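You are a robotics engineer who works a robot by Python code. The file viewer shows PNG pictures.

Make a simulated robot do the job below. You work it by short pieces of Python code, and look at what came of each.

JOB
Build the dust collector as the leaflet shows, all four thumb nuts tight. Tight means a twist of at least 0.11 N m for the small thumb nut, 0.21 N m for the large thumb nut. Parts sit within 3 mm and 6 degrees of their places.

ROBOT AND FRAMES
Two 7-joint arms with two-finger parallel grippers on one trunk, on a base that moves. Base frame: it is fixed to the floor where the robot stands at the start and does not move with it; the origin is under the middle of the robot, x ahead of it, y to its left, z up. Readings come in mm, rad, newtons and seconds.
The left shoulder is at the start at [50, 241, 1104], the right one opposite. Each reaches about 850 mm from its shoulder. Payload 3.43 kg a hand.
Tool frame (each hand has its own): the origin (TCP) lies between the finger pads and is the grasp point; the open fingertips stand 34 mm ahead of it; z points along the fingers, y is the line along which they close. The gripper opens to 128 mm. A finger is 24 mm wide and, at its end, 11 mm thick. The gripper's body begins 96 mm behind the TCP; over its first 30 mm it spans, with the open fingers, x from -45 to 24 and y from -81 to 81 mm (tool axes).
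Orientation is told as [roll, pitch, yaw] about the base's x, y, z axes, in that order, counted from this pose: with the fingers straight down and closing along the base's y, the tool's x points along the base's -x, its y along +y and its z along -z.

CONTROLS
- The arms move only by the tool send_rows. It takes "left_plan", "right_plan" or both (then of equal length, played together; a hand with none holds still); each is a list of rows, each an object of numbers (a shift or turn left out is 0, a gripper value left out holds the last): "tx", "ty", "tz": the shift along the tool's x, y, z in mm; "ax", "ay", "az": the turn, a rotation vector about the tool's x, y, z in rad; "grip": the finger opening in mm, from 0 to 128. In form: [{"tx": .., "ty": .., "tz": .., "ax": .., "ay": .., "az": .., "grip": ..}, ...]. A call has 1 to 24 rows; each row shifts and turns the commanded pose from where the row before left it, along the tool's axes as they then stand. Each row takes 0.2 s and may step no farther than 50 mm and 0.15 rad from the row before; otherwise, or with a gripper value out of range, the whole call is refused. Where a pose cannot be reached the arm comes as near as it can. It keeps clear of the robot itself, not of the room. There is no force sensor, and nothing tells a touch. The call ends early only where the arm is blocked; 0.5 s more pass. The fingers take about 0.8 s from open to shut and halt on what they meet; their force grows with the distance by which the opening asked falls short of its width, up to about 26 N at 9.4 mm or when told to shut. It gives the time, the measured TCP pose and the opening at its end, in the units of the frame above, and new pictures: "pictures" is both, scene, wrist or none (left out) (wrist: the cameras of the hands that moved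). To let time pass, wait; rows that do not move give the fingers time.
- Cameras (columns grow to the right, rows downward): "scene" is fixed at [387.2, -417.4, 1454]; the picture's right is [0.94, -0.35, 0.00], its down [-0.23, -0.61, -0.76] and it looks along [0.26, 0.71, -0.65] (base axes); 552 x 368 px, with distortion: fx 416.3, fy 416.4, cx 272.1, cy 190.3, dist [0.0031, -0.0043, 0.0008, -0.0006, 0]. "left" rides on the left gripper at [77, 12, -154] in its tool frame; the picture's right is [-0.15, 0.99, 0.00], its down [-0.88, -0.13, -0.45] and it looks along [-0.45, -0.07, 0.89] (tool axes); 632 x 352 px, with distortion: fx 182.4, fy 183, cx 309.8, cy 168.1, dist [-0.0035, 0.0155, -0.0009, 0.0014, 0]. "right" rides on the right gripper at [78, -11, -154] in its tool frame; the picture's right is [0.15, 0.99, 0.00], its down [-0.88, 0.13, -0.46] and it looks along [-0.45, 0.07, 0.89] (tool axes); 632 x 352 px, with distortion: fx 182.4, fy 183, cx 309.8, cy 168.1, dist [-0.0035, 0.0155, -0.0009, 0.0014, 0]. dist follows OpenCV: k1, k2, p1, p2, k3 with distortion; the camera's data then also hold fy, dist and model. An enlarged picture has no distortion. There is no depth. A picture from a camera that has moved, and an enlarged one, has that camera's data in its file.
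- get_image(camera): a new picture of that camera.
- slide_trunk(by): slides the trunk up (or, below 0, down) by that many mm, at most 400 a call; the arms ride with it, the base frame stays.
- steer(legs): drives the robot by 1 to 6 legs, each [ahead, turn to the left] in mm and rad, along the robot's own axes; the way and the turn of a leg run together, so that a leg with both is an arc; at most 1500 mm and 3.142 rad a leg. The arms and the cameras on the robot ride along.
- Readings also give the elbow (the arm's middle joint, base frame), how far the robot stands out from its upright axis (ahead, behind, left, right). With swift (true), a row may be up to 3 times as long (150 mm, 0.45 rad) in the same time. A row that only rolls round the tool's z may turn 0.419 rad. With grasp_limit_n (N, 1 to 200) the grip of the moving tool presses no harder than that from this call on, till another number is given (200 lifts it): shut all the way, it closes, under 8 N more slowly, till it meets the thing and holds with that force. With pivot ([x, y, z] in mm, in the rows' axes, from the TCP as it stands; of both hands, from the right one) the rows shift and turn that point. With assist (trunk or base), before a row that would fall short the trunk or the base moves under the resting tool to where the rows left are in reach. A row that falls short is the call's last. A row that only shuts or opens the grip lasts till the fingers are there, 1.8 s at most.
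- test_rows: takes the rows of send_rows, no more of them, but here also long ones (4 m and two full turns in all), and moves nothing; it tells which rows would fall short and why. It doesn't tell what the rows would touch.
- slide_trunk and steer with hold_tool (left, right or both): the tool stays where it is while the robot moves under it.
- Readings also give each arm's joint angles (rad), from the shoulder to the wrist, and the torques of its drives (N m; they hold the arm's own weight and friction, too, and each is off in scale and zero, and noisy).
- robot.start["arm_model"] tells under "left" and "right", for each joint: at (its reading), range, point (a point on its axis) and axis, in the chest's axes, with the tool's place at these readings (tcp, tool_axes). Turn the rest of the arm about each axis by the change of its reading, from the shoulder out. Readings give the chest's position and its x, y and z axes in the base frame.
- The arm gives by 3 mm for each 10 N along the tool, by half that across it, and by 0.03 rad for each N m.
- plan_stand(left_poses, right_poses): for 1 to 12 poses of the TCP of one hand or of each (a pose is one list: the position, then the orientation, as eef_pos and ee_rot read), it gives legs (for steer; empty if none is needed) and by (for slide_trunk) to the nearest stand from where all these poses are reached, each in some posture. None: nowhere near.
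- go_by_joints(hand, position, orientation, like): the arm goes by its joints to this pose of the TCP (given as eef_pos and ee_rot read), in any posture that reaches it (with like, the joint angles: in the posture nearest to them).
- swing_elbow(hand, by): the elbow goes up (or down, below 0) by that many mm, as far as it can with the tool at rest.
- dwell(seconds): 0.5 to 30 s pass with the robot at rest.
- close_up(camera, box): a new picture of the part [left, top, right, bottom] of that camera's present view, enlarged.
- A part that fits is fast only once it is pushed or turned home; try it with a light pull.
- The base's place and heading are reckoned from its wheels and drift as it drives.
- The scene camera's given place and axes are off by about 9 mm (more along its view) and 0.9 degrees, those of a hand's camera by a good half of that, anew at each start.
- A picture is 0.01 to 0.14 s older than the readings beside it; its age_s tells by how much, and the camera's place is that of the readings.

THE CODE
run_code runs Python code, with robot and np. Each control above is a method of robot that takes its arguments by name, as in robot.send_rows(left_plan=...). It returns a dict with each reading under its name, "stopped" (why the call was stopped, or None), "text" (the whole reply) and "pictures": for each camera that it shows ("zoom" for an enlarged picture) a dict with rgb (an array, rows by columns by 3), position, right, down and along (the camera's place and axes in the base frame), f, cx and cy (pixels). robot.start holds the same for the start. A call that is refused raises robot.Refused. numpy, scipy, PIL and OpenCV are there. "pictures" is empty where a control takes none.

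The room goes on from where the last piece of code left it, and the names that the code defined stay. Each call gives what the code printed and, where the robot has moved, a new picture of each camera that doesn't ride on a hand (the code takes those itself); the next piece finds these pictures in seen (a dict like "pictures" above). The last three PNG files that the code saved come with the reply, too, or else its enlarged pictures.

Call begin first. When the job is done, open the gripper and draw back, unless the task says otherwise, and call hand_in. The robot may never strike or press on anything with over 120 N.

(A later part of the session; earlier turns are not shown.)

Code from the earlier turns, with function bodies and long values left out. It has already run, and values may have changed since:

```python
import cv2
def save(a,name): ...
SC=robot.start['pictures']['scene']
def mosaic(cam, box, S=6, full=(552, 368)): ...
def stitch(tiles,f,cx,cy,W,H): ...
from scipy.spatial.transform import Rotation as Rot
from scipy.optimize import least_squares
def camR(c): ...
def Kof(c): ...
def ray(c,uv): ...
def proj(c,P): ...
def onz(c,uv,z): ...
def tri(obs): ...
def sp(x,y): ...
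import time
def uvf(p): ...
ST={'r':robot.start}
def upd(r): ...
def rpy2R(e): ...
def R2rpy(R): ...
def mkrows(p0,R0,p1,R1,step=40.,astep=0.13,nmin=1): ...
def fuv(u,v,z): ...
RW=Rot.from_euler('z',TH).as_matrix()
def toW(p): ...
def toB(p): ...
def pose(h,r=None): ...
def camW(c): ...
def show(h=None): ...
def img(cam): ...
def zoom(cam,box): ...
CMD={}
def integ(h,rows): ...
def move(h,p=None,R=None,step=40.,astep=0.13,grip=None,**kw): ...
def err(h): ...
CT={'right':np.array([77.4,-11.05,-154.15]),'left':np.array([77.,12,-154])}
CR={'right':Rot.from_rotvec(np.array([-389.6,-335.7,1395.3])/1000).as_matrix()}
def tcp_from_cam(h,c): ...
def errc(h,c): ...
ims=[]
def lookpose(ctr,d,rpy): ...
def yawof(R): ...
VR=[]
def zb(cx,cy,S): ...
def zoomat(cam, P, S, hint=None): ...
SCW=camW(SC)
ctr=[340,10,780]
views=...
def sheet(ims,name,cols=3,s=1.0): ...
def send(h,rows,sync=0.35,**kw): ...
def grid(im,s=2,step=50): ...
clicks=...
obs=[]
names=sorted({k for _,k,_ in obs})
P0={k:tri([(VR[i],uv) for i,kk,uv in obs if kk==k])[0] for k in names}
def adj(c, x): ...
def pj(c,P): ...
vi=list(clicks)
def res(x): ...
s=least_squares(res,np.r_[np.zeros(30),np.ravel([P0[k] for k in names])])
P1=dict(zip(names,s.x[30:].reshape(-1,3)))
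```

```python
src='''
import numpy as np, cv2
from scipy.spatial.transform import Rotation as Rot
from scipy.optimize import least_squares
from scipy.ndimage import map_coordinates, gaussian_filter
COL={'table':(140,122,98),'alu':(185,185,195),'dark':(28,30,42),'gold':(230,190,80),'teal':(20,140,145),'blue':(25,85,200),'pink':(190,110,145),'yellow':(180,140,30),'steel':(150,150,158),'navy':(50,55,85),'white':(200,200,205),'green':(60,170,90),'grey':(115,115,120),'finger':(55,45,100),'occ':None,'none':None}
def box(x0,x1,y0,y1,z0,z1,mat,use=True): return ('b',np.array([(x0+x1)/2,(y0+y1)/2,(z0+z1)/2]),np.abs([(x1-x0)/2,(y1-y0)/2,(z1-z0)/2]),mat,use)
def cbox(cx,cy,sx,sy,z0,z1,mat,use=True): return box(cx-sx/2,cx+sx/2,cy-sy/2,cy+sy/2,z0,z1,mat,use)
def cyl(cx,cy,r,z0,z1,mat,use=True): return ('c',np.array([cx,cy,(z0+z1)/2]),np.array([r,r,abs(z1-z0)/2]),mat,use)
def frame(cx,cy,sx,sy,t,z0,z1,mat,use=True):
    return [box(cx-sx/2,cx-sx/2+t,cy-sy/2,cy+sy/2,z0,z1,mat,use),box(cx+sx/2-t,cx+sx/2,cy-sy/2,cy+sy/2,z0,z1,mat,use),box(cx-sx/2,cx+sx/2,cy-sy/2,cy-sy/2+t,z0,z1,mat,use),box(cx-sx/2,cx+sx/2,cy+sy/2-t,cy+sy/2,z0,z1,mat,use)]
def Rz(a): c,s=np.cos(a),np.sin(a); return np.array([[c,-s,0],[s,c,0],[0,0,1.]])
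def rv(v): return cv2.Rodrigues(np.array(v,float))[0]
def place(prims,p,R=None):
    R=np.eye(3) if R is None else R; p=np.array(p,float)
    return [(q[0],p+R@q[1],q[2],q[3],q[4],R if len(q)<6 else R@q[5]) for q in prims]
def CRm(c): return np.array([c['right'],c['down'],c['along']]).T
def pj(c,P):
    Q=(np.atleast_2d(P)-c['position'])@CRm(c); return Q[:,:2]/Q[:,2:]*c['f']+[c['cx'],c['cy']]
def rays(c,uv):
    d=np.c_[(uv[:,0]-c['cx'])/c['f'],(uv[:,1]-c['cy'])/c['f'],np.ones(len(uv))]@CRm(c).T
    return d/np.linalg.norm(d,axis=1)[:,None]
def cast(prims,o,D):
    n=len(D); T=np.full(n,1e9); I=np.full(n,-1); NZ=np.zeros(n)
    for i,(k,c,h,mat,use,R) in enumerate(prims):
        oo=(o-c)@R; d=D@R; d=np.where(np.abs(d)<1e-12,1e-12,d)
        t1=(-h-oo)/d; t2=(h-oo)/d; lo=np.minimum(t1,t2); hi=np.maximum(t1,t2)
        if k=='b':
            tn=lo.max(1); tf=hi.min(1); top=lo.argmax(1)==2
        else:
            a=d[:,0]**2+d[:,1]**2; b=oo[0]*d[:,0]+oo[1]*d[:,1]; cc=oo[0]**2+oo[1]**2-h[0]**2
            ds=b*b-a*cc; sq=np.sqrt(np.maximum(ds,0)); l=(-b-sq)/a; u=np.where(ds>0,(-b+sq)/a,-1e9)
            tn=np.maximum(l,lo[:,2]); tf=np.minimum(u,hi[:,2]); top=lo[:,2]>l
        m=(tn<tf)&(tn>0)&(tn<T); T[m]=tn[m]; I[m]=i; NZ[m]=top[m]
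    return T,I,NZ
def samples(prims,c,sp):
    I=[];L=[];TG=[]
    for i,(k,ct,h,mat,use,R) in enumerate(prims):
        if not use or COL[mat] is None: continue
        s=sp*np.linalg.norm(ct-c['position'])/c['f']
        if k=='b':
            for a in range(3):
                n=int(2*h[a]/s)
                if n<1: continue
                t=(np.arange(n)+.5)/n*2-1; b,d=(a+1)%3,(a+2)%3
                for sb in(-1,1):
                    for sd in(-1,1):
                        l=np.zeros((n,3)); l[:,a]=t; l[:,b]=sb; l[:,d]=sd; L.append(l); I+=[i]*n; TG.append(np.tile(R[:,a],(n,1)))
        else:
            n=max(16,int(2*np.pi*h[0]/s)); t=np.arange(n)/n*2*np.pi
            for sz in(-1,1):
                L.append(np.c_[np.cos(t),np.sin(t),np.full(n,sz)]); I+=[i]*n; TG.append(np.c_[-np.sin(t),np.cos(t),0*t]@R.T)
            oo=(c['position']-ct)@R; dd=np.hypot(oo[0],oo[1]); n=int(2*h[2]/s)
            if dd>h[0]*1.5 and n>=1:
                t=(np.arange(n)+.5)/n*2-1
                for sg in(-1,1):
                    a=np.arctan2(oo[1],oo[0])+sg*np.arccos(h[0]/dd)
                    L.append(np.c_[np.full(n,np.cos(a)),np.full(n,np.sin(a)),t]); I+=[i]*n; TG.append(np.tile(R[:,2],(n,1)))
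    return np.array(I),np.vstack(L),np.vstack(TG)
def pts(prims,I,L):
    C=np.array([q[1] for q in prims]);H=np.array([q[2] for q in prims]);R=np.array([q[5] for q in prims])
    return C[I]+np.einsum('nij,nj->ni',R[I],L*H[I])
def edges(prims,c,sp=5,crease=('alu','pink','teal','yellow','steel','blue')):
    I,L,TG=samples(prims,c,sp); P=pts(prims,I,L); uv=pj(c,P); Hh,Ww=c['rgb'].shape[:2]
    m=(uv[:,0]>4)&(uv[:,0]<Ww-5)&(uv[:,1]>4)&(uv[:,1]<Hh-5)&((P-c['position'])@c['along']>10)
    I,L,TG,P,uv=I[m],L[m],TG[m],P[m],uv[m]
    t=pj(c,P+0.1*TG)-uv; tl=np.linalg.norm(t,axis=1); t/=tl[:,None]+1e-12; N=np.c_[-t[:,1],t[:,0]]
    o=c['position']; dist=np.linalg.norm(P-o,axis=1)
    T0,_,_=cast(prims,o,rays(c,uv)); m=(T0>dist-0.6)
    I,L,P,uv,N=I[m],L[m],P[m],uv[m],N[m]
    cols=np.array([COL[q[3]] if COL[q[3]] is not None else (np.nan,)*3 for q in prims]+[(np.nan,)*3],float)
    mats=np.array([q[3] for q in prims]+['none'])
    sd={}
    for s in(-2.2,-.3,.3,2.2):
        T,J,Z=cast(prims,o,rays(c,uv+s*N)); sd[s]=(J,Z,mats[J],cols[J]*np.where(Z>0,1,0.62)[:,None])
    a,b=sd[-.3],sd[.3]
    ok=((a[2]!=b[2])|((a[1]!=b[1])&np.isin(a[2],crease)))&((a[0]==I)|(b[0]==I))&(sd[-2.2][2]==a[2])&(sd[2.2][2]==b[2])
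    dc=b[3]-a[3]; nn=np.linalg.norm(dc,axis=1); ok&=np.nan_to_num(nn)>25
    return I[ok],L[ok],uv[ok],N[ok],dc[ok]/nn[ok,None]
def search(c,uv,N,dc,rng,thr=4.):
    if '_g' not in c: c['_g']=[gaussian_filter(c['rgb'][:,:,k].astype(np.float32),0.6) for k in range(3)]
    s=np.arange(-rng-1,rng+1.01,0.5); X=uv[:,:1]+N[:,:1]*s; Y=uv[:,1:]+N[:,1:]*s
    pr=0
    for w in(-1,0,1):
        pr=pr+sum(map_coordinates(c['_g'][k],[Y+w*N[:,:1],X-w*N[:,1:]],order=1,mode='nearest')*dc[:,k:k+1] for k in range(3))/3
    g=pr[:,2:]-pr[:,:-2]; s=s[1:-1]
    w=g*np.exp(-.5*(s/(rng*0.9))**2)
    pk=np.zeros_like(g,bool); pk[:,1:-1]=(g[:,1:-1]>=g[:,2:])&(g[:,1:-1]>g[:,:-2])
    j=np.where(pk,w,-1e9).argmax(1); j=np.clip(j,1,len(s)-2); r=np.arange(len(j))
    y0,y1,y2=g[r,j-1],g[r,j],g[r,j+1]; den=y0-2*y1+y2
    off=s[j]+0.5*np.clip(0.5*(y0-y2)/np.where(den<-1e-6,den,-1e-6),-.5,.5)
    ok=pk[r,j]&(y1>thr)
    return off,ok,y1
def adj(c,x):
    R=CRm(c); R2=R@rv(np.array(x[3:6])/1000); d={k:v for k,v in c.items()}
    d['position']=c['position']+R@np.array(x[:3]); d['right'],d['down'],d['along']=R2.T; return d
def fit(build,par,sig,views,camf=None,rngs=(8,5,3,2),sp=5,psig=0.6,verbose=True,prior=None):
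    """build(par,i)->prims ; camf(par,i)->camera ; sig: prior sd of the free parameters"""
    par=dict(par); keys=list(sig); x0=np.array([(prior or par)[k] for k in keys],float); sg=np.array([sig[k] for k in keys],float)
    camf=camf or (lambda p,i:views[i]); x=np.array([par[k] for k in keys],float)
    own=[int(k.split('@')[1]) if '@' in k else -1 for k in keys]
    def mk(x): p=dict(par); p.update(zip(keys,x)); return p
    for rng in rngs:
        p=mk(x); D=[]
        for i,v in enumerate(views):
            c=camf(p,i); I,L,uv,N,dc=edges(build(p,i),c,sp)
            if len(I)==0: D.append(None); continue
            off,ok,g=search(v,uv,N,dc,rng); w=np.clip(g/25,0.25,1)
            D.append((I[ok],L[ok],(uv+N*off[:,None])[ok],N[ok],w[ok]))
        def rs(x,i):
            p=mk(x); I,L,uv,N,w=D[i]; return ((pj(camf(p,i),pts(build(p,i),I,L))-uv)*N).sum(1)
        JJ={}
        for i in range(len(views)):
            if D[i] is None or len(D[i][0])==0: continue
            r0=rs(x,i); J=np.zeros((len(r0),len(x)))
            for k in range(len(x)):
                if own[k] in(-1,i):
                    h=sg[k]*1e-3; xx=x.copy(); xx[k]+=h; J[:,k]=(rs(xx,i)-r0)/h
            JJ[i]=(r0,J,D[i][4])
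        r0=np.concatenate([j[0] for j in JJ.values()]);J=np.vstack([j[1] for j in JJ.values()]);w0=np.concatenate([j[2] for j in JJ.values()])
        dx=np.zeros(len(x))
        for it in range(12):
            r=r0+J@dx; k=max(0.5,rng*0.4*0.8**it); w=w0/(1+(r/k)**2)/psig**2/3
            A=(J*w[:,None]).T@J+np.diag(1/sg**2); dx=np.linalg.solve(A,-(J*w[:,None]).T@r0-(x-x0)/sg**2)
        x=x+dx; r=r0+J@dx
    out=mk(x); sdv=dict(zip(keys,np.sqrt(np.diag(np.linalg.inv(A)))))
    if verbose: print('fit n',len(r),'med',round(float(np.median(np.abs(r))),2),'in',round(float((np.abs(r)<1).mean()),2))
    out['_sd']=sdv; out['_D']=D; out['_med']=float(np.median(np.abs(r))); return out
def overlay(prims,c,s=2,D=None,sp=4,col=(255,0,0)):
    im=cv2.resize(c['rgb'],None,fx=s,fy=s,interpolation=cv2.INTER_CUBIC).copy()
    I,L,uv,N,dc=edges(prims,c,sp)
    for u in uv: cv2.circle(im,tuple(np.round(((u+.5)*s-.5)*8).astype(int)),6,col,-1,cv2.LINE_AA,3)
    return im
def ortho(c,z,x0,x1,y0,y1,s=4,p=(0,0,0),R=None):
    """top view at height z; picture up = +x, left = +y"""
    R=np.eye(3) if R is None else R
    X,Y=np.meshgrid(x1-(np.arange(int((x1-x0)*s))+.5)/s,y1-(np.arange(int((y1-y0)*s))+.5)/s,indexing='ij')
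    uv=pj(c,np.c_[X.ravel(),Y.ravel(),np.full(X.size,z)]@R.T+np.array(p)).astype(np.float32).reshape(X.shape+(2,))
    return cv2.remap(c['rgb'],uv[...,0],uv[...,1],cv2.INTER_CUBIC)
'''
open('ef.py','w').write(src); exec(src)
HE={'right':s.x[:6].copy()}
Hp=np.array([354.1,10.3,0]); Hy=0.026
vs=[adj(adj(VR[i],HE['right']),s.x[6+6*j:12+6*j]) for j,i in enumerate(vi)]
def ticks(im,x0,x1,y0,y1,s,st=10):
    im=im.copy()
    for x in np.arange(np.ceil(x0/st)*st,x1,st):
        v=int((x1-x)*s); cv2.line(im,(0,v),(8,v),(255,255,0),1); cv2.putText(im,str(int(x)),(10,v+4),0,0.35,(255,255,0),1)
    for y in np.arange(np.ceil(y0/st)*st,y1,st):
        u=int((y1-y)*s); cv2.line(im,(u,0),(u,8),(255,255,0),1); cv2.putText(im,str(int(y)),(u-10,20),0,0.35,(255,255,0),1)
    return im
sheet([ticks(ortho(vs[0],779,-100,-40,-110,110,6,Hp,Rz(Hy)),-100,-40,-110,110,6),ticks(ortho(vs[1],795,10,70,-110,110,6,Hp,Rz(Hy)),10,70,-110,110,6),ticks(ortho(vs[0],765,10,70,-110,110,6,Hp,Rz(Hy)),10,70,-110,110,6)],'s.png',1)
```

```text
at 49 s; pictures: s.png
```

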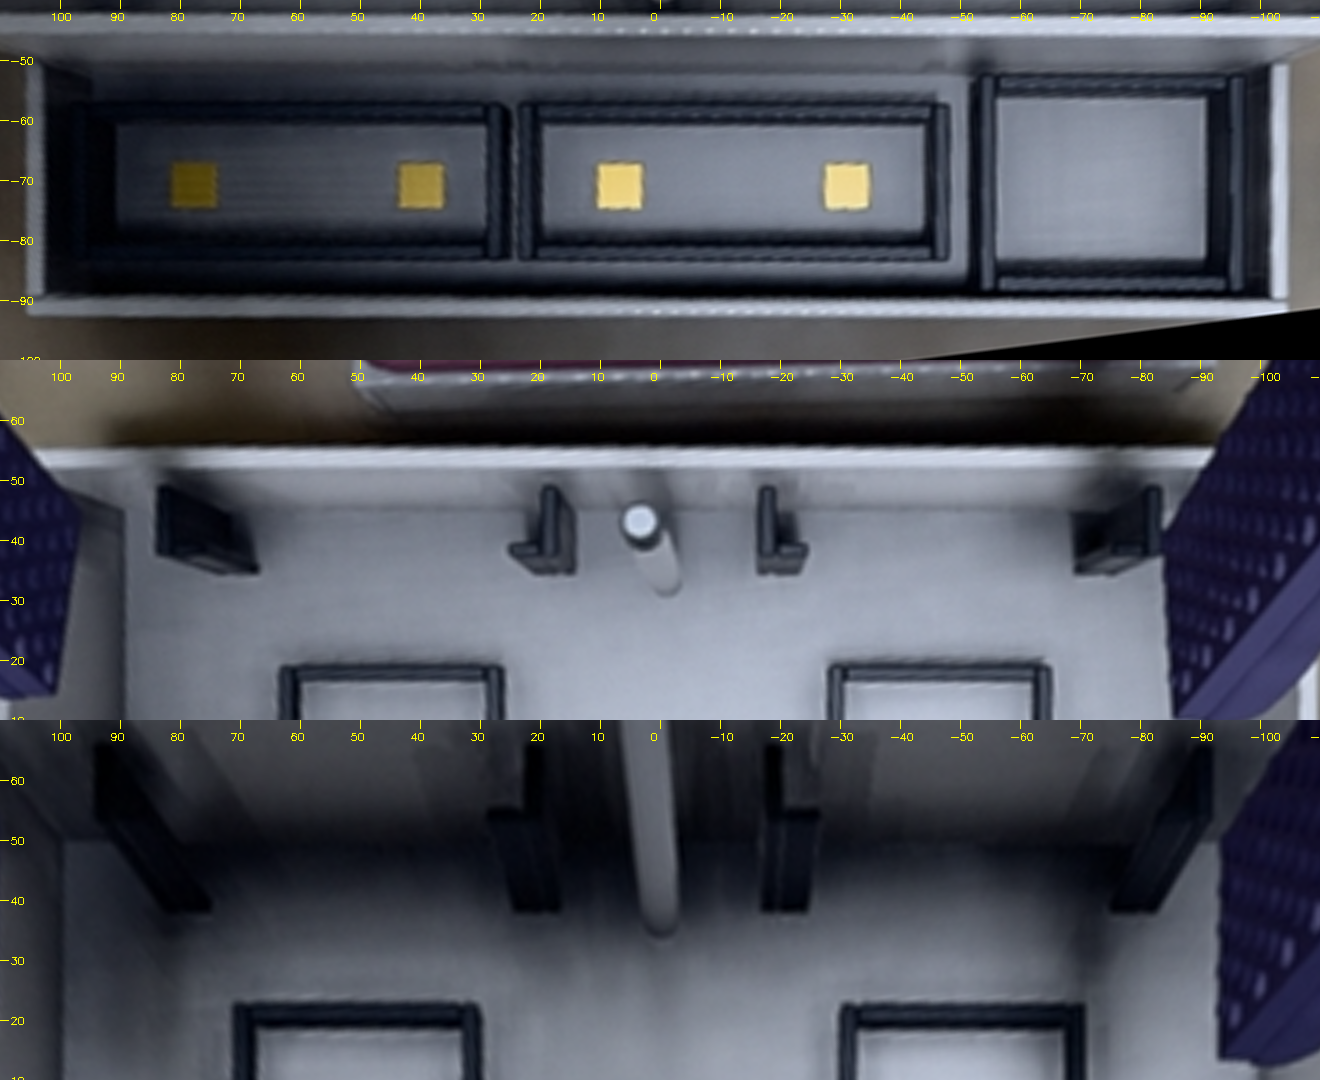

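```python
def housing_prims(p):
    zf=p['zf']; X,Y,t=p['X'],p['Y'],p['t']; zt=p['zt']
    P=[box(p['xb'],X/2,-Y/2,Y/2,zt,zf,'alu',False)]
    P+=frame(0,0,X,Y,t,zt,p['zr'],'alu')
    P+=[box(p['xb'],p['xb']+t,-Y/2,Y/2,zt,p['zl'],'alu'),box(p['xb'],-X/2,-Y/2,-Y/2+t,zt,p['zl'],'alu'),box(p['xb'],-X/2,Y/2-t,Y/2,zt,p['zl'],'alu')]
    for s in(-1,1):
        P+=frame(p['mx'],s*p['my'],p['ms'],p['ms'],p['ft'],zf,p['zm'],'dark')
        P+=[cyl(s*p['px']+p['p0'],0,p['pr'],zf,p['zp'],'steel')]
        for e in(-1,1):
            yc=s*p['gy']; a=yc+e*p['gw']/2
            P+=[box(p['gx0'],p['gx1'],a,a+e*p['gt'],zf,p['zg'],'dark'),box(p['gx0'],p['gx2'],a-e*p['gl'],a,zf,p['zg'],'dark')]
    for k in('by1','by2'):
        P+=frame(p['bx'],p[k],p['bsx'],p['bsy'],p['ft2'],zf,p['zb'],'dark')
        for e in(-1,1): P+=[cbox(p['bx'],p[k]+e*p['pad'],p['pw'],p['pw'],zf,p['zpad'],'gold')]
    P+=frame(p['cx'],p['cy'],p['csx'],p['csy'],p['ft2'],zf,p['zc'],'dark')
    return P
HPAR=dict(hx=354.1,hy=10.3,ha=0.026,zt=762,zf=765,X=102,Y=203,t=2.5,zr=818,xb=-93,zl=787,mx=0,my=49.5,ms=40.4,ft=3,zm=771.5,px=35.4,p0=0,pr=3,zp=856,gy=50,gw=61,gx0=37,gx1=48.5,gx2=39.5,gt=3,gl=5,zg=797,by1=59.5,by2=-12,bx=-70,bsx=26,bsy=71,ft2=3,zb=779,pad=20,pw=8,zpad=765.5,cx=-70.5,cy=-75,csx=36,csy=44,zc=779)
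def tablep(zt): return place([box(235,760,-365,365,zt-20,zt,'table',False)],(0,0,0))
def hous(p): return place(housing_prims(p),(p['hx'],p['hy'],0),Rz(p['ha']))
def gripper_prims(g,mat='occ',m=1.5):
    P=[box(-45-m,24+m,-85,85,-140,-96+m,'occ')]
    for s in(-1,1):
        P+=[box(-12-m,12+m,s*(g/2-m),s*(g/2+11+m),-96,34+m,mat),box(-13-m,13+m,s*(g/2-m),s*(g/2+19+m),-96,5,mat),box(-15-m,15+m,s*(g/2-m),s*(g/2+26+m),-96,-35,mat)]
    return P
def grip_in(c,h,g,**k):
    p,R=tcp_from_cam(h,c); return place(gripper_prims(g,**k),p,R)
def he(p,n='he'): return [p[n+str(j)] for j in range(6)]
def vw(p,i): return [p['v%d@%d'%(j,i)] for j in range(6)]
def meancam(c):
    # average the camera's own pose with the one that follows from the TCP reading
    h=c['cam']; p,R=tcp_from_cam(h,c); p=(p+c['tp'])/2; R=rv(Rot.from_matrix(c['tR']@R.T).as_rotvec()/2)@R
    d=dict(c); d['position']=p+R@CT[h]; d['right'],d['down'],d['along']=(R@CR[h]).T; return d
print(np.mean([c['tR'].T@(c['position']-c['tp']) for c in VR+ims],0),np.std([c['tR'].T@(c['position']-c['tp']) for c in VR+ims],0))
CT['right']=np.mean([c['tR'].T@(c['position']-c['tp']) for c in VR+ims],0)
CR['right']=Rot.from_matrix([c['tR'].T@camR(c) for c in VR+ims]).mean().as_matrix()
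VRm=[meancam(c) for c in VR]
GP=[grip_in(c,'right',128,m=5) for c in VRm]
par=dict(HPAR); sig={k:1.5 for k in HPAR}; sig['ha']=0.01
for j in range(6): par['he%d'%j]=HE['right'][j]; sig['he%d'%j]=5 if j<3 else 9
for i in range(len(VR)):
    for j in range(6): par['v%d@%d'%(j,i)]=0; sig['v%d@%d'%(j,i)]=0.45 if j<3 else 1.2
camf=lambda p,i: adj(adj(VRm[i],he(p)),vw(p,i))
build=lambda p,i: hous(p)+tablep(p['zt'])+GP[i]
t=time.time(); F=fit(build,par,sig,VRm,camf,rngs=(5,4,3,2),sp=7); print(time.time()-t)
print({k:(round(F[k],3),round(F['_sd'][k],2)) for k in F if k[0]!='_' and '@' not in k})
print(np.array([vw(F,i) for i in range(len(VR))]))
sheet([overlay(build(F,i),camf(F,i),1.5) for i in (0,3,12,8)],'s.png',2)
```

```text
[  77.67  -11.32 -153.9 ] [0.8  1.04 0.81]
fit n 10110 med 0.18 in 0.93
13.220642328262329
{'hx': (np.float64(354.195), np.float64(0.15)), 'hy': (np.float64(10.014), np.float64(0.15)), 'ha': (np.float64(0.022), np.float64(0.0)), 'zt': (np.float64(761.902), np.float64(1.5)), 'zf': (np.float64(766.904), np.float64(0.45)), 'X': (np.float64(103.09), np.float64(0.32)), 'Y': (np.float64(204.094), np.float64(0.63)), 't': (np.float64(2.717), np.float64(0.02)), 'zr': (np.float64(818.432), np.float64(0.43)), 'xb': (np.float64(-93.165), np.float64(0.29)), 'zl': (np.float64(788.419), np.float64(0.43)), 'mx': (np.float64(0.055), np.float64(0.04)), 'my': (np.float64(49.651), np.float64(0.16)), 'ms': (np.float64(40.31), np.float64(0.14)), 'ft': (np.float64(2.814), np.float64(0.05)), 'zm': (np.float64(772.204), np.float64(0.45)), 'px': (np.float64(35.672), np.float64(0.12)), 'p0': (np.float64(-0.059), np.float64(0.04)), 'pr': (np.float64(2.835), np.float64(0.03)), 'zp': (np.float64(854.62), np.float64(0.49)), 'gy': (np.float64(49.561), np.float64(0.16)), 'gw': (np.float64(60.892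), np.float64(0.24)), 'gx0': (np.float64(37.059), np.float64(0.13)), 'gx1': (np.float64(48.137), np.float64(0.17)), 'gx2': (np.float64(38.816), np.float64(0.17)), 'gt': (np.float64(2.541), np.float64(0.1)), 'gl': (np.float64(5.355), np.float64(0.1)), 'zg': (np.float64(800.791), np.float64(0.5)), 'by1': (np.float64(62.08), np.float64(0.21)), 'by2': (np.float64(-12.424), np.float64(0.08)), 'bx': (np.float64(-69.639), np.float64(0.22)), 'bsx': (np.float64(24.536), np.float64(0.11)), 'bsy': (np.float64(72.633), np.float64(0.25)), 'ft2': (np.float64(3.162), np.float64(0.05)), 'zb': (np.float64(780.09), np.float64(0.46)), 'pad': (np.float64(20.0), np.float64(1.5)), 'pw': (np.float64(8.0), np.float64(1.5)), 'zpad': (np.float64(765.5), np.float64(1.5)), 'cx': (np.float64(-69.634), np.float64(0.22)), 'cy': (np.float64(-75.609), np.float64(0.24)), 'csx': (np.float64(34.461), np.float64(0.15)), 'csy': (np.float64(44.697), np.float64(0.19)), 'zc': (np.float64(779.893), np.float64(0.49)), 'he0': (np.float64(-2.596), np.float64(0.25)), 'he1': (np.float64(4.345), np.float64(0.36)), 'he2': (np.float64(-0.159), np.float64(0.99)), 'he3': (np.float64(-8.807), np.float64(0.6)), 'he4': (np.float64(3.058), np.float64(1.24)), 'he5': (np.float64(-3.655), np.float64(2.18))}
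[[-0.36  0.5  -0.24 -0.6  -1.58  0.23]
 [-0.59  0.13 -0.47 -0.23 -2.    2.02]
 [ 0.22 -0.1  -0.05 -0.91 -2.91  5.62]
 [-0.04  0.14 -0.15  0.2   0.52 -0.05]
 [ 0.91 -0.26 -0.25  0.6   1.88  1.92]
 [-0.69  0.4   0.49 -0.27 -1.59  0.68]
 [ 0.32 -0.21 -0.12  0.09  0.2  -0.63]
 [-0.23 -0.26  0.46 -0.48  0.26 -2.83]
 [-0.42 -0.3   0.1  -0.21  1.62 -6.4 ]
 [ 0.35  0.05 -1.1   0.59  1.76  0.1 ]
 [ 0.68  0.46 -0.41 -0.53 -0.26 -0.07]
 [ 0.    0.44  0.75 -0.63  0.55  0.81]
 [-0.61 -0.15  0.05  1.03 -0.63  0.41]
 [ 0.06 -0.35  0.42  0.33  0.53 -1.79]
 [ 0.2   0.15  0.02 -0.16  0.91 -0.54]
 [-0.13 -0.2  -0.17  0.54 -0.09  0.13]
 [ 0.31 -0.43  0.66  0.61  0.87  0.46]]
at 49 s; pictures: s.png
```

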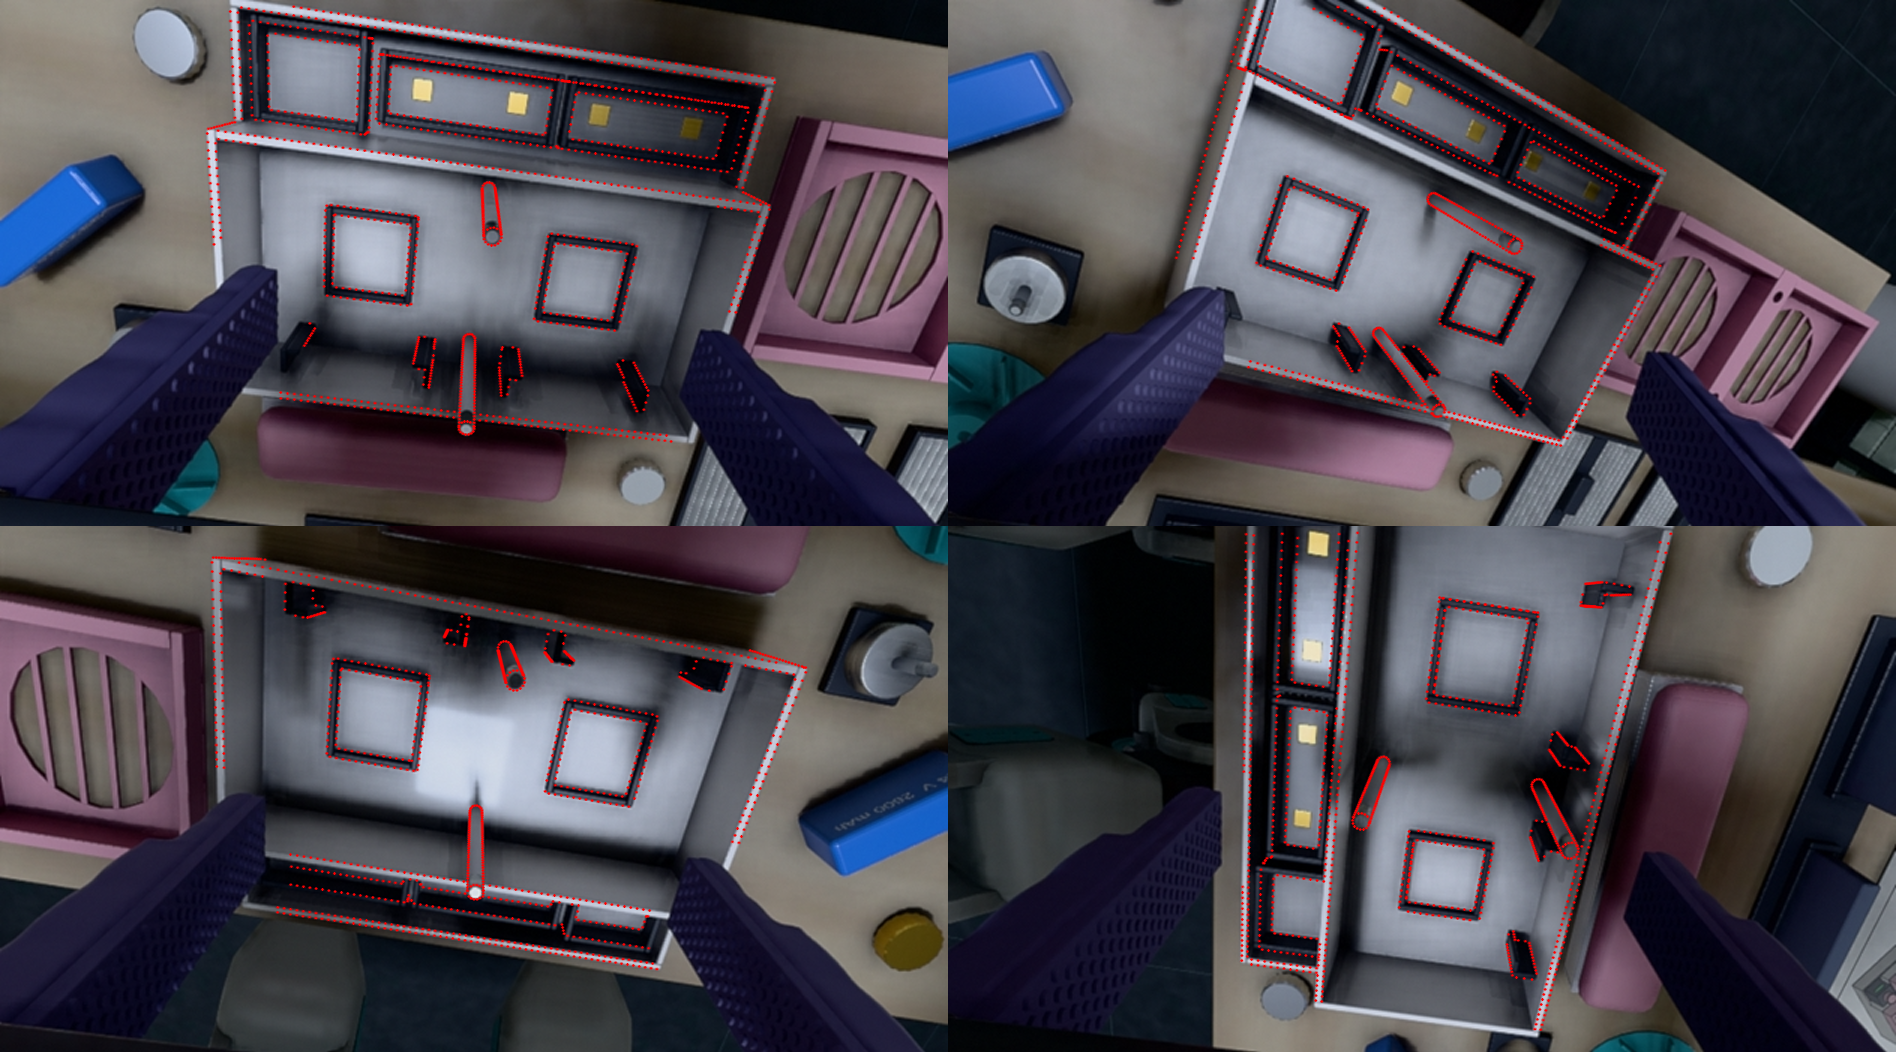

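```python
for i,c in enumerate(VR):
    p,R=tcp_from_cam('right',c); pt,Rt=tcp_from_cam('right',adj(VRm[i],vw(F,i)))
    print(i,'read-true',c['tp']-pt,1000*Rot.from_matrix(c['tR']@Rt.T).as_rotvec(),'cam-true',p-pt,1000*Rot.from_matrix(R@Rt.T).as_rotvec(),c['age_s'])
r=move('right',[330,-260,980],[0,0,0]); show()
```

```text
0 read-true [-1.1   0.63 -0.59] [0.82 0.45 0.03] cam-true [ 0.08  0.51 -0.39] [1.58 1.09 1.84] 0.138
1 read-true [-1.3   0.39 -0.69] [-0.52  1.77  2.77] cam-true [ 0.29  1.19 -0.29] [ 1.61 -0.42  2.66] 0.121
2 read-true [-0.2  -0.07 -0.6 ] [-0.66  0.29  7.09] cam-true [-0.33  0.26  0.45] [-1.    0.44  5.56] 0.138
3 read-true [ 0.86 -0.74 -1.37] [-1.12 -0.37  0.48] cam-true [-0.89  0.75  1.  ] [ 0.44 -0.16 -1.19] 0.139
4 read-true [ 0.14 -1.09  0.85] [-1.67 -0.41  1.68] cam-true [ 1.08 -1.13 -0.15] [-3.21 -0.79  0.58] 0.126
5 read-true [-1.08  0.11  0.92] [1.25 0.78 0.27] cam-true [-0.23  1.62 -0.04] [1.54 0.06 1.65] 0.126
6 read-true [-0.31 -0.92  0.6 ] [ 0.67  1.17 -1.2 ] cam-true [ 0.89  0.28 -0.42] [-0.03 -1.31  0.03] 0.127
7 read-true [-0.28  0.06  0.26] [ 1.32  0.65 -3.8 ] cam-true [0.46 0.3  0.71] [ 0.77 -1.14 -1.55] 0.107
8 read-true [ 0.05 -0.65  1.03] [ 0.33 -1.12 -5.7 ] cam-true [ 0.29  0.31 -0.61] [ 0.13 -1.61 -7.21] 0.108
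9 read-true [ 0.88 -1.05 -1.17] [ 0.15  2.65 -1.31] cam-true [-1.46 -0.2  -0.98] [-1.34  0.39 -0.47] 0.108
10 read-true [ 0.03 -0.11 -0.34] [ 0.98 -0.74 -0.03] cam-true [-1.71  0.53 -0.37] [ 0.12  0.37 -0.25] 0.108
11 read-true [0.38 0.6  0.07] [0.22 0.38 0.86] cam-true [0.4  0.89 0.75] [1.81 0.35 0.03] 0.125
12 read-true [-0.13 -0.9  -0.4 ] [-0.63 -0.42 -0.04] cam-true [-0.14 -0.62  0.79] [-0.43  2.3   1.4 ] 0.109
13 read-true [-0.38 -0.19  0.83] [ 0.25 -0.93 -1.83] cam-true [-0.01  0.43  0.28] [-1.03  1.42 -1.85] 0.126
14 read-true [ 0.6   0.46 -0.06] [ 1.29  0.35 -0.69] cam-true [-1.19  0.06 -0.06] [-0.65  0.65 -1.1 ] 0.11
15 read-true [ 0.23 -0.6   0.09] [ 0.29 -0.21 -0.44] cam-true [ 0.51  0.56 -0.13] [-0.72 -0.79  0.75] 0.111
16 read-true [-0.01 -0.55  0.78] [-1.48 -1.87 -0.14] cam-true [ 0.5  -0.32  0.88] [-0.29  0.38  0.17] 0.111
left [ 331.59  403.66 1025.7 ] rpy [0.0, -0.002, 0.002] open 127.8 q [ 0.13  2.03  0.12  2.02  2.09 -1.59  0.45] elb [  49.  520. 1245.]
right [ 329.89 -258.49  980.7 ] rpy [-0.001, 0.003, -0.0] open 127.9 q [ 2.03  1.15 -1.66  2.25 -1.21  1.71 -2.03] elb [ 182. -516. 1167.]
at 50 s; pictures: scene
```

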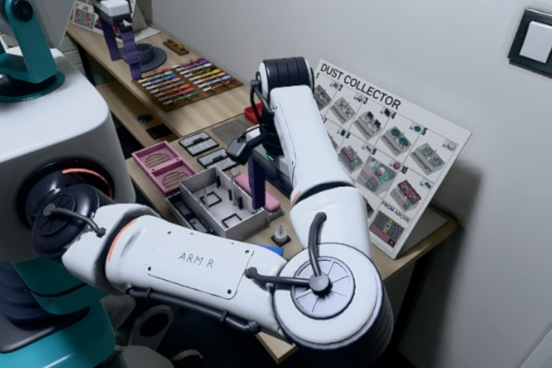

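```python
def settle(t=0.5): return upd(robot.dwell(seconds=t))
CMD['left']=pose('left')
r=move('left',[335,100,960],[0,0,0]); print(r['text'])
c=img('left'); p,R=pose('left'); CR['left']=R.T@camR(c)
VL=[]
views=[(0,0,0,130),(0,0,-0.6,130),(0,0,-1.2,130),(-0.35,0,-0.3,160),(0.35,0,0,160),(0,0.3,0,140),(0,-0.25,0,140),(0,0,0.8,130),(0,0,1.57,130),(0.3,0,1.57,150),(-0.3,0,1.57,150),(0,0,2.3,130),(0,0,2.3,200),(0,0,0.9,200),(0,0,0,200)]
for a_,b_,y_,d in views:
    p,R=lookpose(ctr,d,[a_,b_,y_])
    r=move('left',p,R,astep=0.14); settle()
    c=zoomat('left',ctr,2.4 if d<190 else 3); VL.append(c); print((a_,b_,y_,d),err('left'),ST['r']['left_joint angles'])
    if r.get('bad'): break
sheet([c['rgb'] for c in VL],'s.png',5,0.5)
```

```text
time_s: 52.7
left_eef_pos: [470.1, 370.0, 961.1]
left_ee_rot: [0.0, -0.001, 0.288]
left_opening: 127.8
left_joint angles: [-1.086, 2.564, 1.398, 2.124, 1.967, -1.452, 1.491]
left_joint torques: [10.96, 0.98, 5.15, -1.11, 0.06, -0.02, 0.02]
left_elbow: [345.0, 645.3, 1225.4]
right_eef_pos: [565.3, 24.7, 981.0]
right_ee_rot: [-0.005, 0.003, 0.281]
right_opening: 127.9
right_joint angles: [2.037, 1.145, -1.656, 2.241, -1.208, 1.719, -2.025]
right_joint torques: [7.43, -2.0, 4.16, -2.62, 0.06, 0.01, -0.02]
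right_elbow: [495.2, -262.5, 1170.7]
left joints allow a turn about the tool's z of: [4.363, -1.396]
trunk travel left (down, up): [-275.0, 126.0]
robot x, y, heading: [176.0, 180.4, 0.283]
stands out: [379.0, 280.0, 455.0, 576.0]
chest position: [176.8, 181.1, 1102.7]
chest axes: [[0.9598, 0.2808, 0.0002], [-0.2808, 0.9598, 0.0001], [-0.0002, -0.0001, 1.0]]
NOTE ['left hand out of reach, approached as far as the arm can: row 1 (row 1: joint 1, 2 at its end (1 is at the shoulder); short by 33.0 mm and 0.0 rad)']
resync [-8.1  86.36 48.5   1.   -1.    3.  ]
(0, 0, 0, 130) [-0.12 -0.07  0.    0.    0.    0.  ] [-1.147, 2.562, 1.452, 2.126, 1.932, -1.487, 1.511]
at 54 s; pictures: scene, s.png
```

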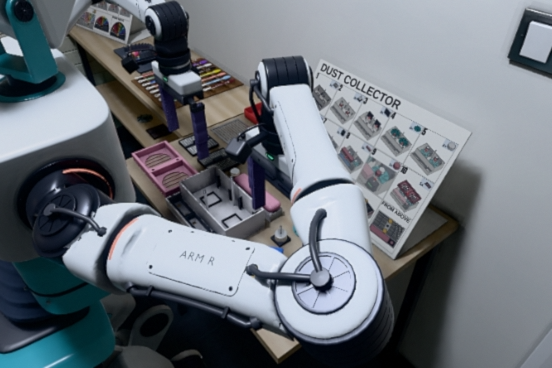

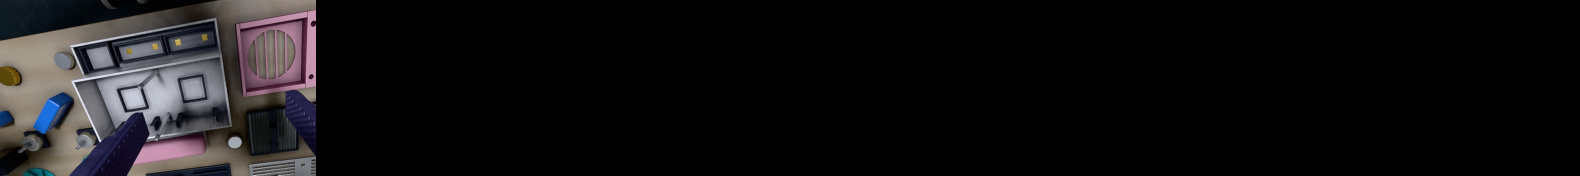

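```python
r=move('left',[330,380,1040],[0,0,0]); show('left')
def gojoints(h,p,rpy,like=None):
    R=RW@rpy2R(rpy); kw={} if like is None else dict(like=[float(x) for x in like])
    r=upd(robot.go_by_joints(hand=h,position=[float(x) for x in toB(p)],orientation=[float(x) for x in R2rpy(R)],**kw))
    CMD[h]=(np.array(p,float),rpy2R(rpy)); print(err(h)); return r
try:
    r=gojoints('left',[330,330,1040],[0,0,0],[2.2,1.0,-1.8,2.1,1.95,-1.6,1.2]); print(r['text'])
except robot.Refused as e: print('refused',e)
```

```text
left [ 329.68  380.36 1041.2 ] rpy [-0.006, 0.0, -0.004] open 127.8 q [-0.62  1.76  1.13  2.03  1.96 -1.93  0.68] elb [ 104.  544. 1161.]
[ 0.45 -0.18  0.1  -3.    2.    1.  ]
time_s: 62.0
left_eef_pos: [400.8, 589.2, 1040.1]
left_ee_rot: [-0.003, 0.002, 0.285]
left_opening: 127.8
left_joint angles: [2.445, 1.271, -1.934, 2.096, 2.033, -1.854, 0.848]
left_joint torques: [6.45, -5.57, 5.52, -1.31, 0.07, -0.15, 0.11]
left_elbow: [146.7, 726.1, 1181.6]
right_eef_pos: [564.5, 24.4, 980.7]
right_ee_rot: [-0.005, 0.003, 0.281]
right_opening: 127.9
right_joint angles: [2.053, 1.145, -1.677, 2.243, -1.206, 1.71, -2.028]
right_joint torques: [7.66, -2.01, 4.02, -2.37, 0.01, -0.02, -0.01]
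right_elbow: [496.0, -265.1, 1171.4]
trunk travel left (down, up): [-275.0, 126.0]
robot x, y, heading: [175.9, 180.4, 0.283]
stands out: [376.0, 280.0, 598.0, 576.0]
chest position: [177.9, 180.7, 1103.0]
chest axes: [[0.9598, 0.2808, 0.0], [-0.2808, 0.9598, -0.0002], [-0.0001, 0.0001, 1.0]]
at 62 s; pictures: scene
```

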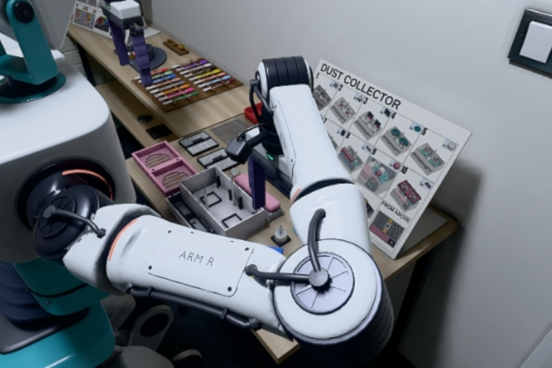

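```python
r=move('left',[335,100,960],[0,0,0]); show('left')
VL=[]
for a_,b_,y_,d in views:
    p,R=lookpose(ctr,d,[a_,b_,y_])
    r=move('left',p,R,astep=0.14); settle()
    c=zoomat('left',ctr,2.4 if d<190 else 3); VL.append(c); print((a_,b_,y_,d),err('left'),ST['r']['left_joint angles'])
sheet([c['rgb'] for c in VL],'s.png',5,0.5)
```

```text
left [332.97 101.47 959.7 ] rpy [-0.0, 0.003, 0.003] open 127.8 q [ 2.21  0.55 -1.92  2.14  2.05 -1.31  1.43] elb [ 274.  390. 1266.]
(0, 0, 0, 130) [ 0.06 -1.35  0.88 -4.   -2.05 -0.05] [2.086, 0.223, -1.927, 1.948, 1.983, -1.194, 1.555]
(0, 0, -0.6, 130) [ 0.56 -0.31  0.1  -2.02  0.67 -2.55] [2.019, 0.234, -1.864, 1.943, 1.927, -1.258, 0.981]
(0, 0, -1.2, 130) [ 0.2   0.27  0.09 -3.48 -0.98  3.35] [1.955, 0.248, -1.805, 1.95, 1.876, -1.312, 0.419]
(-0.35, 0, -0.3, 160) [ 0.6  -0.72  0.43  0.46 -0.88 -2.35] [1.948, 0.672, -1.84, 2.042, 2.026, -1.126, 0.949]
(0.35, 0, 0, 160) [-0.87 -0.66 -0.68 -0.7  -2.   -2.7 ] [2.105, -0.222, -1.918, 1.506, 2.145, -1.546, 1.52]
(0, 0.3, 0, 140) [-0.57  0.88 -1.38  3.87 -1.35 -1.5 ] [1.916, 0.19, -1.908, 1.539, 2.213, -1.436, 1.19]
(0, -0.25, 0, 140) [ 0.08  0.1   1.73  2.57  0.15 -1.34] [2.276, 0.136, -1.936, 2.217, 1.782, -1.08, 1.943]
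(0, 0, 0.8, 130) [ 0.2  -0.53 -0.1  -1.6   0.65 -3.4 ] [2.175, 0.197, -2.018, 1.958, 2.061, -1.105, 2.306]
(0, 0, 1.57, 130) [ 0.16  0.51  0.22 -0.95  3.   -2.35] [2.3, 0.134, -2.131, 1.976, 2.189, -0.981, 3.002]
(0.3, 0, 1.57, 150) [ 0.3  -0.19  0.22  1.65  0.85 -0.6 ] [2.075, 0.141, -2.079, 1.545, 2.405, -1.342, 2.653]
NOTE ["left hand out of reach, approached as far as the arm can: row 5 (row 5: the arm would meet the robot's body; short by 13.0 mm and 0.087 rad)"]
resync [13.27  0.21 -0.8   1.03 89.    1.04]
(-0.3, 0, 1.57, 150) [-0.33 -0.42  0.2   0.    2.   -2.  ] [2.768, -0.12, -2.264, 2.204, 2.428, -0.579, 3.021]
NOTE ["left hand out of reach, approached as far as the arm can: row 4 (row 4: the arm would meet the robot's body; short by 4.0 mm and 0.087 rad)"]
resync [ -12.88    0.62    6.1    37.78  -90.18 -333.97]
(0, 0, 2.3, 130) [ 0.12  0.07  0.    0.   -0.   -4.  ] [2.745, -0.197, -2.382, 2.075, 2.768, -0.625, 3.03]
NOTE ['left hand out of reach, approached as far as the arm can: row 1 (row 1: joint 5, 7 at its end (1 is at the shoulder); short by 5.0 mm and 0.035 rad)']
resync [  -8.95   -0.21  -47.     22.75  -63.41 -257.35]
(0, 0, 2.3, 200) [ 0.14 -0.25  0.    1.84 -5.8   1.1 ] [2.765, -0.176, -2.395, 2.039, 2.838, -0.691, 3.028]
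(0, 0, 0.9, 200) [ 0.33  1.27 -0.98  0.49 -2.93  3.29] [2.433, 0.176, -2.072, 1.909, 2.354, -1.126, 2.224]
(0, 0, 0, 200) [ 0.05 -0.84  0.16 -3.29 -3.91  4.94] [2.279, 0.23, -1.915, 1.894, 2.201, -1.25, 1.443]
at 92 s; pictures: scene, s.png
```

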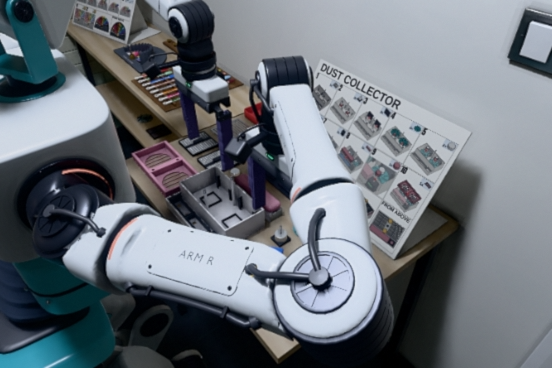

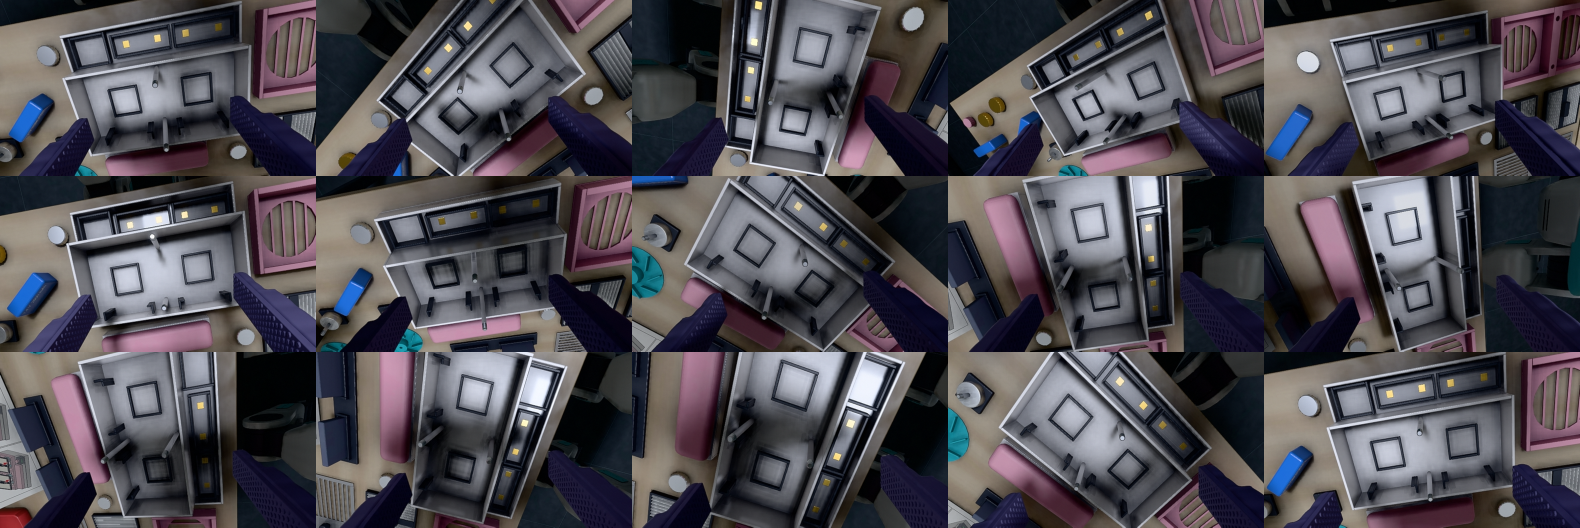

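```python
CT['left']=np.mean([c['tR'].T@(c['position']-c['tp']) for c in VL],0)
CR['left']=Rot.from_matrix([c['tR'].T@camR(c) for c in VL]).mean().as_matrix()
VLm=[meancam(c) for c in VL]; GL=[grip_in(c,'left',128,m=6) for c in VLm]
HP={k:F[k] for k in HPAR}; HP['zpad']=HP['zf']+0.4; HP['zt']=HP['zf']-3
HW=hous(HP)+tablep(HP['zt'])
par={'hl%d'%j:0 for j in range(6)}; sig={'hl%d'%j:(5 if j<3 else 9) for j in range(6)}
F2=fit(lambda p,i:HW+GL[i],par,sig,VLm,lambda p,i:adj(VLm[i],he(p,'hl')),rngs=(16,12,8,5,3),sp=8)
print(he(F2,'hl'))
ALL=VRm+VLm; GG=GP+GL; nR=len(VRm)
par=dict(HP); sig={k:1.5 for k in HPAR}; sig['ha']=0.01
for j in range(6):
    par['he%d'%j]=F['he%d'%j]; par['hl%d'%j]=F2['hl%d'%j]; sig['he%d'%j]=sig['hl%d'%j]=5 if j<3 else 9
for i in range(len(ALL)):
    for j in range(6): par['v%d@%d'%(j,i)]=F.get('v%d@%d'%(j,i),0); sig['v%d@%d'%(j,i)]=0.45 if j<3 else (1.2 if (j==3 or i not in(1,2,7,8)) else 5)
prior=dict(par); prior.update({k:0 for k in par if '@' in k or k[:2] in('he','hl')})
camf=lambda p,i: adj(adj(ALL[i],he(p,'he' if i<nR else 'hl')),vw(p,i))
build=lambda p,i: hous(p)+tablep(p['zt'])+GG[i]
F3=fit(build,par,sig,ALL,camf,rngs=(4,3,2,2),sp=7,prior=prior)
def pp(F): print(', '.join('%s %.3f(%.2f)'%(k,F[k],F['_sd'][k]) if abs(F[k])<0.2 else '%s %.2f(%.2f)'%(k,F[k],F['_sd'][k]) for k in F['_sd'] if '@' not in k))
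pp(F3); print(np.array([vw(F3,i) for i in range(nR,len(ALL))]).std(0))
sheet([overlay(build(F3,i),camf(F3,i),1.5) for i in (nR,nR+9)],'s.png',2)
```

```text
fit n 8719 med 0.66 in 0.67
[np.float64(1.008920647442247), np.float64(0.0005008626986531817), np.float64(2.3840517808510913), np.float64(-2.3846367157970474), np.float64(-8.187605544002531), np.float64(-2.3093438045547923)]
fit n 19815 med 0.16 in 0.93
hx 354.53(0.12), hy 10.00(0.11), ha 0.018(0.00), zt 763.83(1.50), zf 767.42(0.37), X 103.45(0.27), Y 204.87(0.54), t 2.72(0.02), zr 819.10(0.36), xb -93.49(0.25), zl 789.04(0.36), mx 0.058(0.03), my 49.83(0.13), ms 40.50(0.12), ft 2.86(0.04), zm 772.66(0.38), px 35.81(0.10), p0 -0.025(0.03), pr 2.92(0.02), zp 854.81(0.41), gy 49.77(0.13), gw 61.16(0.19), gx0 37.23(0.11), gx1 48.37(0.15), gx2 38.94(0.14), gt 2.55(0.07), gl 5.39(0.07), zg 801.46(0.41), by1 62.30(0.17), by2 -12.42(0.05), bx -69.92(0.19), bsx 24.55(0.08), bsy 72.78(0.21), ft2 3.11(0.03), zb 780.81(0.39), pad 19.93(0.08), pw 8.77(0.11), zpad 766.93(0.50), cx -69.92(0.19), cy -75.77(0.20), csx 34.48(0.12), csy 44.85(0.15), zc 780.73(0.40), he0 -2.20(0.22), hl0 0.157(0.23), he1 5.18(0.31), hl1 0.064(0.31), he2 -1.69(0.86), hl2 0.80(0.84), he3 -8.16(0.55), hl3 -4.25(0.60), he4 1.66(0.97), hl4 -6.22(0.95), he5 -0.48(1.58), hl5 1.24(1.59)
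[0.32 0.34 0.28 0.41 0.62 0.66]
at 92 s; pictures: s.png
```

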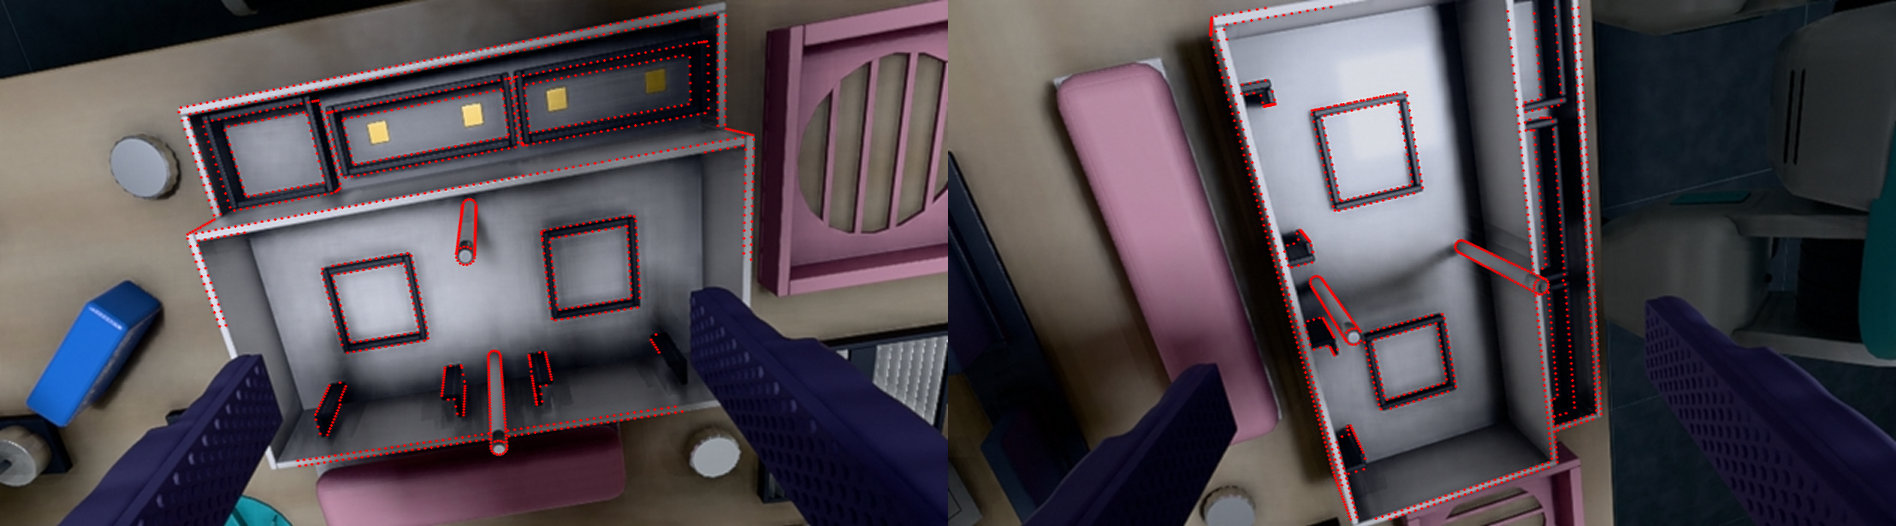

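```python
def shot(h,P,S):
    c=zoomat(h,P,S); c=meancam(c); c['g']=ST['r'][h+'_opening']; return c
X2=[]
for p,rp,S in [([345,110,905],[0,0,0],2.2),([430,100,900],[0,0,0],2.2),([340,200,1040],[0,0,0],3.5),([345,10,1060],[0,0,0],4)]:
    move('left',p,rp); settle(); X2.append(shot('left',ctr,S))
move('left',[330,300,1000],[0,0,0])
for p,rp,S in [([340,-190,1040],[0,0,0],3.5),([345,10,1060],[0,0,0],4),([345,-90,900],[0,0,0],2.2),([430,-80,900],[0,0,0],2.2),([425,10,895],[0,0,0],2.2),([345,10,895],[0,0,-3.1],2.2),([280+30,-30,895],[0,0,-3.1],2.2)]:
    move('right',p,rp); settle(); X2.append(shot('right',ctr,S))
move('right',[400,-150,960],[0,0,0])
ALL=VRm+VLm+X2; GG=GP+GL+[grip_in(c,c['cam'],128,m=6) for c in X2]
par={k:v for k,v in F3.items() if k[0]!='_'}; sig={k:10 for k in HPAR}; sig['ha']=0.02
for k in('zt','zpad','pw','pad'): sig.pop(k)
for j in range(6): sig['he%d'%j]=sig['hl%d'%j]=5 if j<3 else 9
for i in range(len(ALL)):
    for j in range(6): par['v%d@%d'%(j,i)]=F3.get('v%d@%d'%(j,i),0); sig['v%d@%d'%(j,i)]=0.45 if j<3 else (1.0 if (j==3 or i not in(1,2,7,8)) else 5)
prior=dict(par); prior.update({k:0 for k in par if '@' in k or k[:2] in('he','hl')})
camf=lambda p,i: adj(adj(ALL[i],he(p,'he' if ALL[i]['cam']=='right' else 'hl')),vw(p,i))
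def build(p,i):
    p=dict(p); p['zt']=p['zf']-3; p['zpad']=p['zf']+.3; return hous(p)+tablep(p['zt'])+GG[i]
F4=fit(build,par,sig,ALL,camf,rngs=(5,3,2,2),sp=7,prior=prior); pp(F4)
print(np.array([vw(F4,i) for i in range(nR+len(VL),len(ALL))]))
```

```text
fit n 26368 med 0.17 in 0.94
hx 354.61(0.10), hy 9.93(0.09), ha 0.016(0.00), zf 767.67(0.49), X 103.71(0.11), Y 205.46(0.21), t 2.74(0.01), zr 819.55(0.48), xb -93.74(0.10), zl 789.40(0.48), mx 0.061(0.02), my 49.97(0.05), ms 40.60(0.06), ft 2.85(0.03), zm 773.05(0.49), px 35.92(0.04), p0 0.007(0.03), pr 2.95(0.02), zp 855.22(0.49), gy 49.92(0.05), gw 61.35(0.12), gx0 37.33(0.05), gx1 48.54(0.08), gx2 39.06(0.09), gt 2.56(0.06), gl 5.41(0.06), zg 801.85(0.51), by1 62.47(0.08), by2 -12.45(0.04), bx -70.10(0.07), bsx 24.59(0.05), bsy 72.94(0.10), ft2 3.09(0.03), zb 781.22(0.50), cx -70.10(0.08), cy -75.98(0.09), csx 34.53(0.07), csy 44.97(0.09), zc 781.17(0.50), he0 -2.02(0.17), hl0 0.21(0.19), he1 5.80(0.27), hl1 0.37(0.28), he2 -2.89(0.53), hl2 -0.36(0.53), he3 -7.71(0.43), hl3 -4.04(0.49), he4 0.53(0.66), hl4 -7.32(0.66), he5 1.73(1.06), hl5 3.82(1.06)
[[-0.34 -0.24 -0.49  0.5  -0.29 -1.17]
 [ 0.07  0.17  0.03  0.34  0.43 -0.36]
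 [-0.34 -0.35  0.06  0.45  0.15  0.05]
 [-0.02 -0.66 -0.44  1.1  -1.96  4.98]
 [ 0.06  0.1  -0.12 -0.34  0.16  0.11]
 [-0.24  0.07 -0.37 -0.02 -0.19 -0.46]
 [ 0.07 -0.31  0.23  0.68  0.01 -0.05]
 [-0.    0.63 -0.64  0.19  0.13  0.39]
 [ 0.33  0.57 -0.   -0.52  0.12  0.02]
 [ 0.2   0.03 -0.39 -0.27  0.09  1.04]
 [-0.32  0.34 -0.21 -0.05 -0.38 -0.36]]
at 122 s; pictures: scene, 220_zoom.png, 223_zoom.png, 226_zoom.png
```

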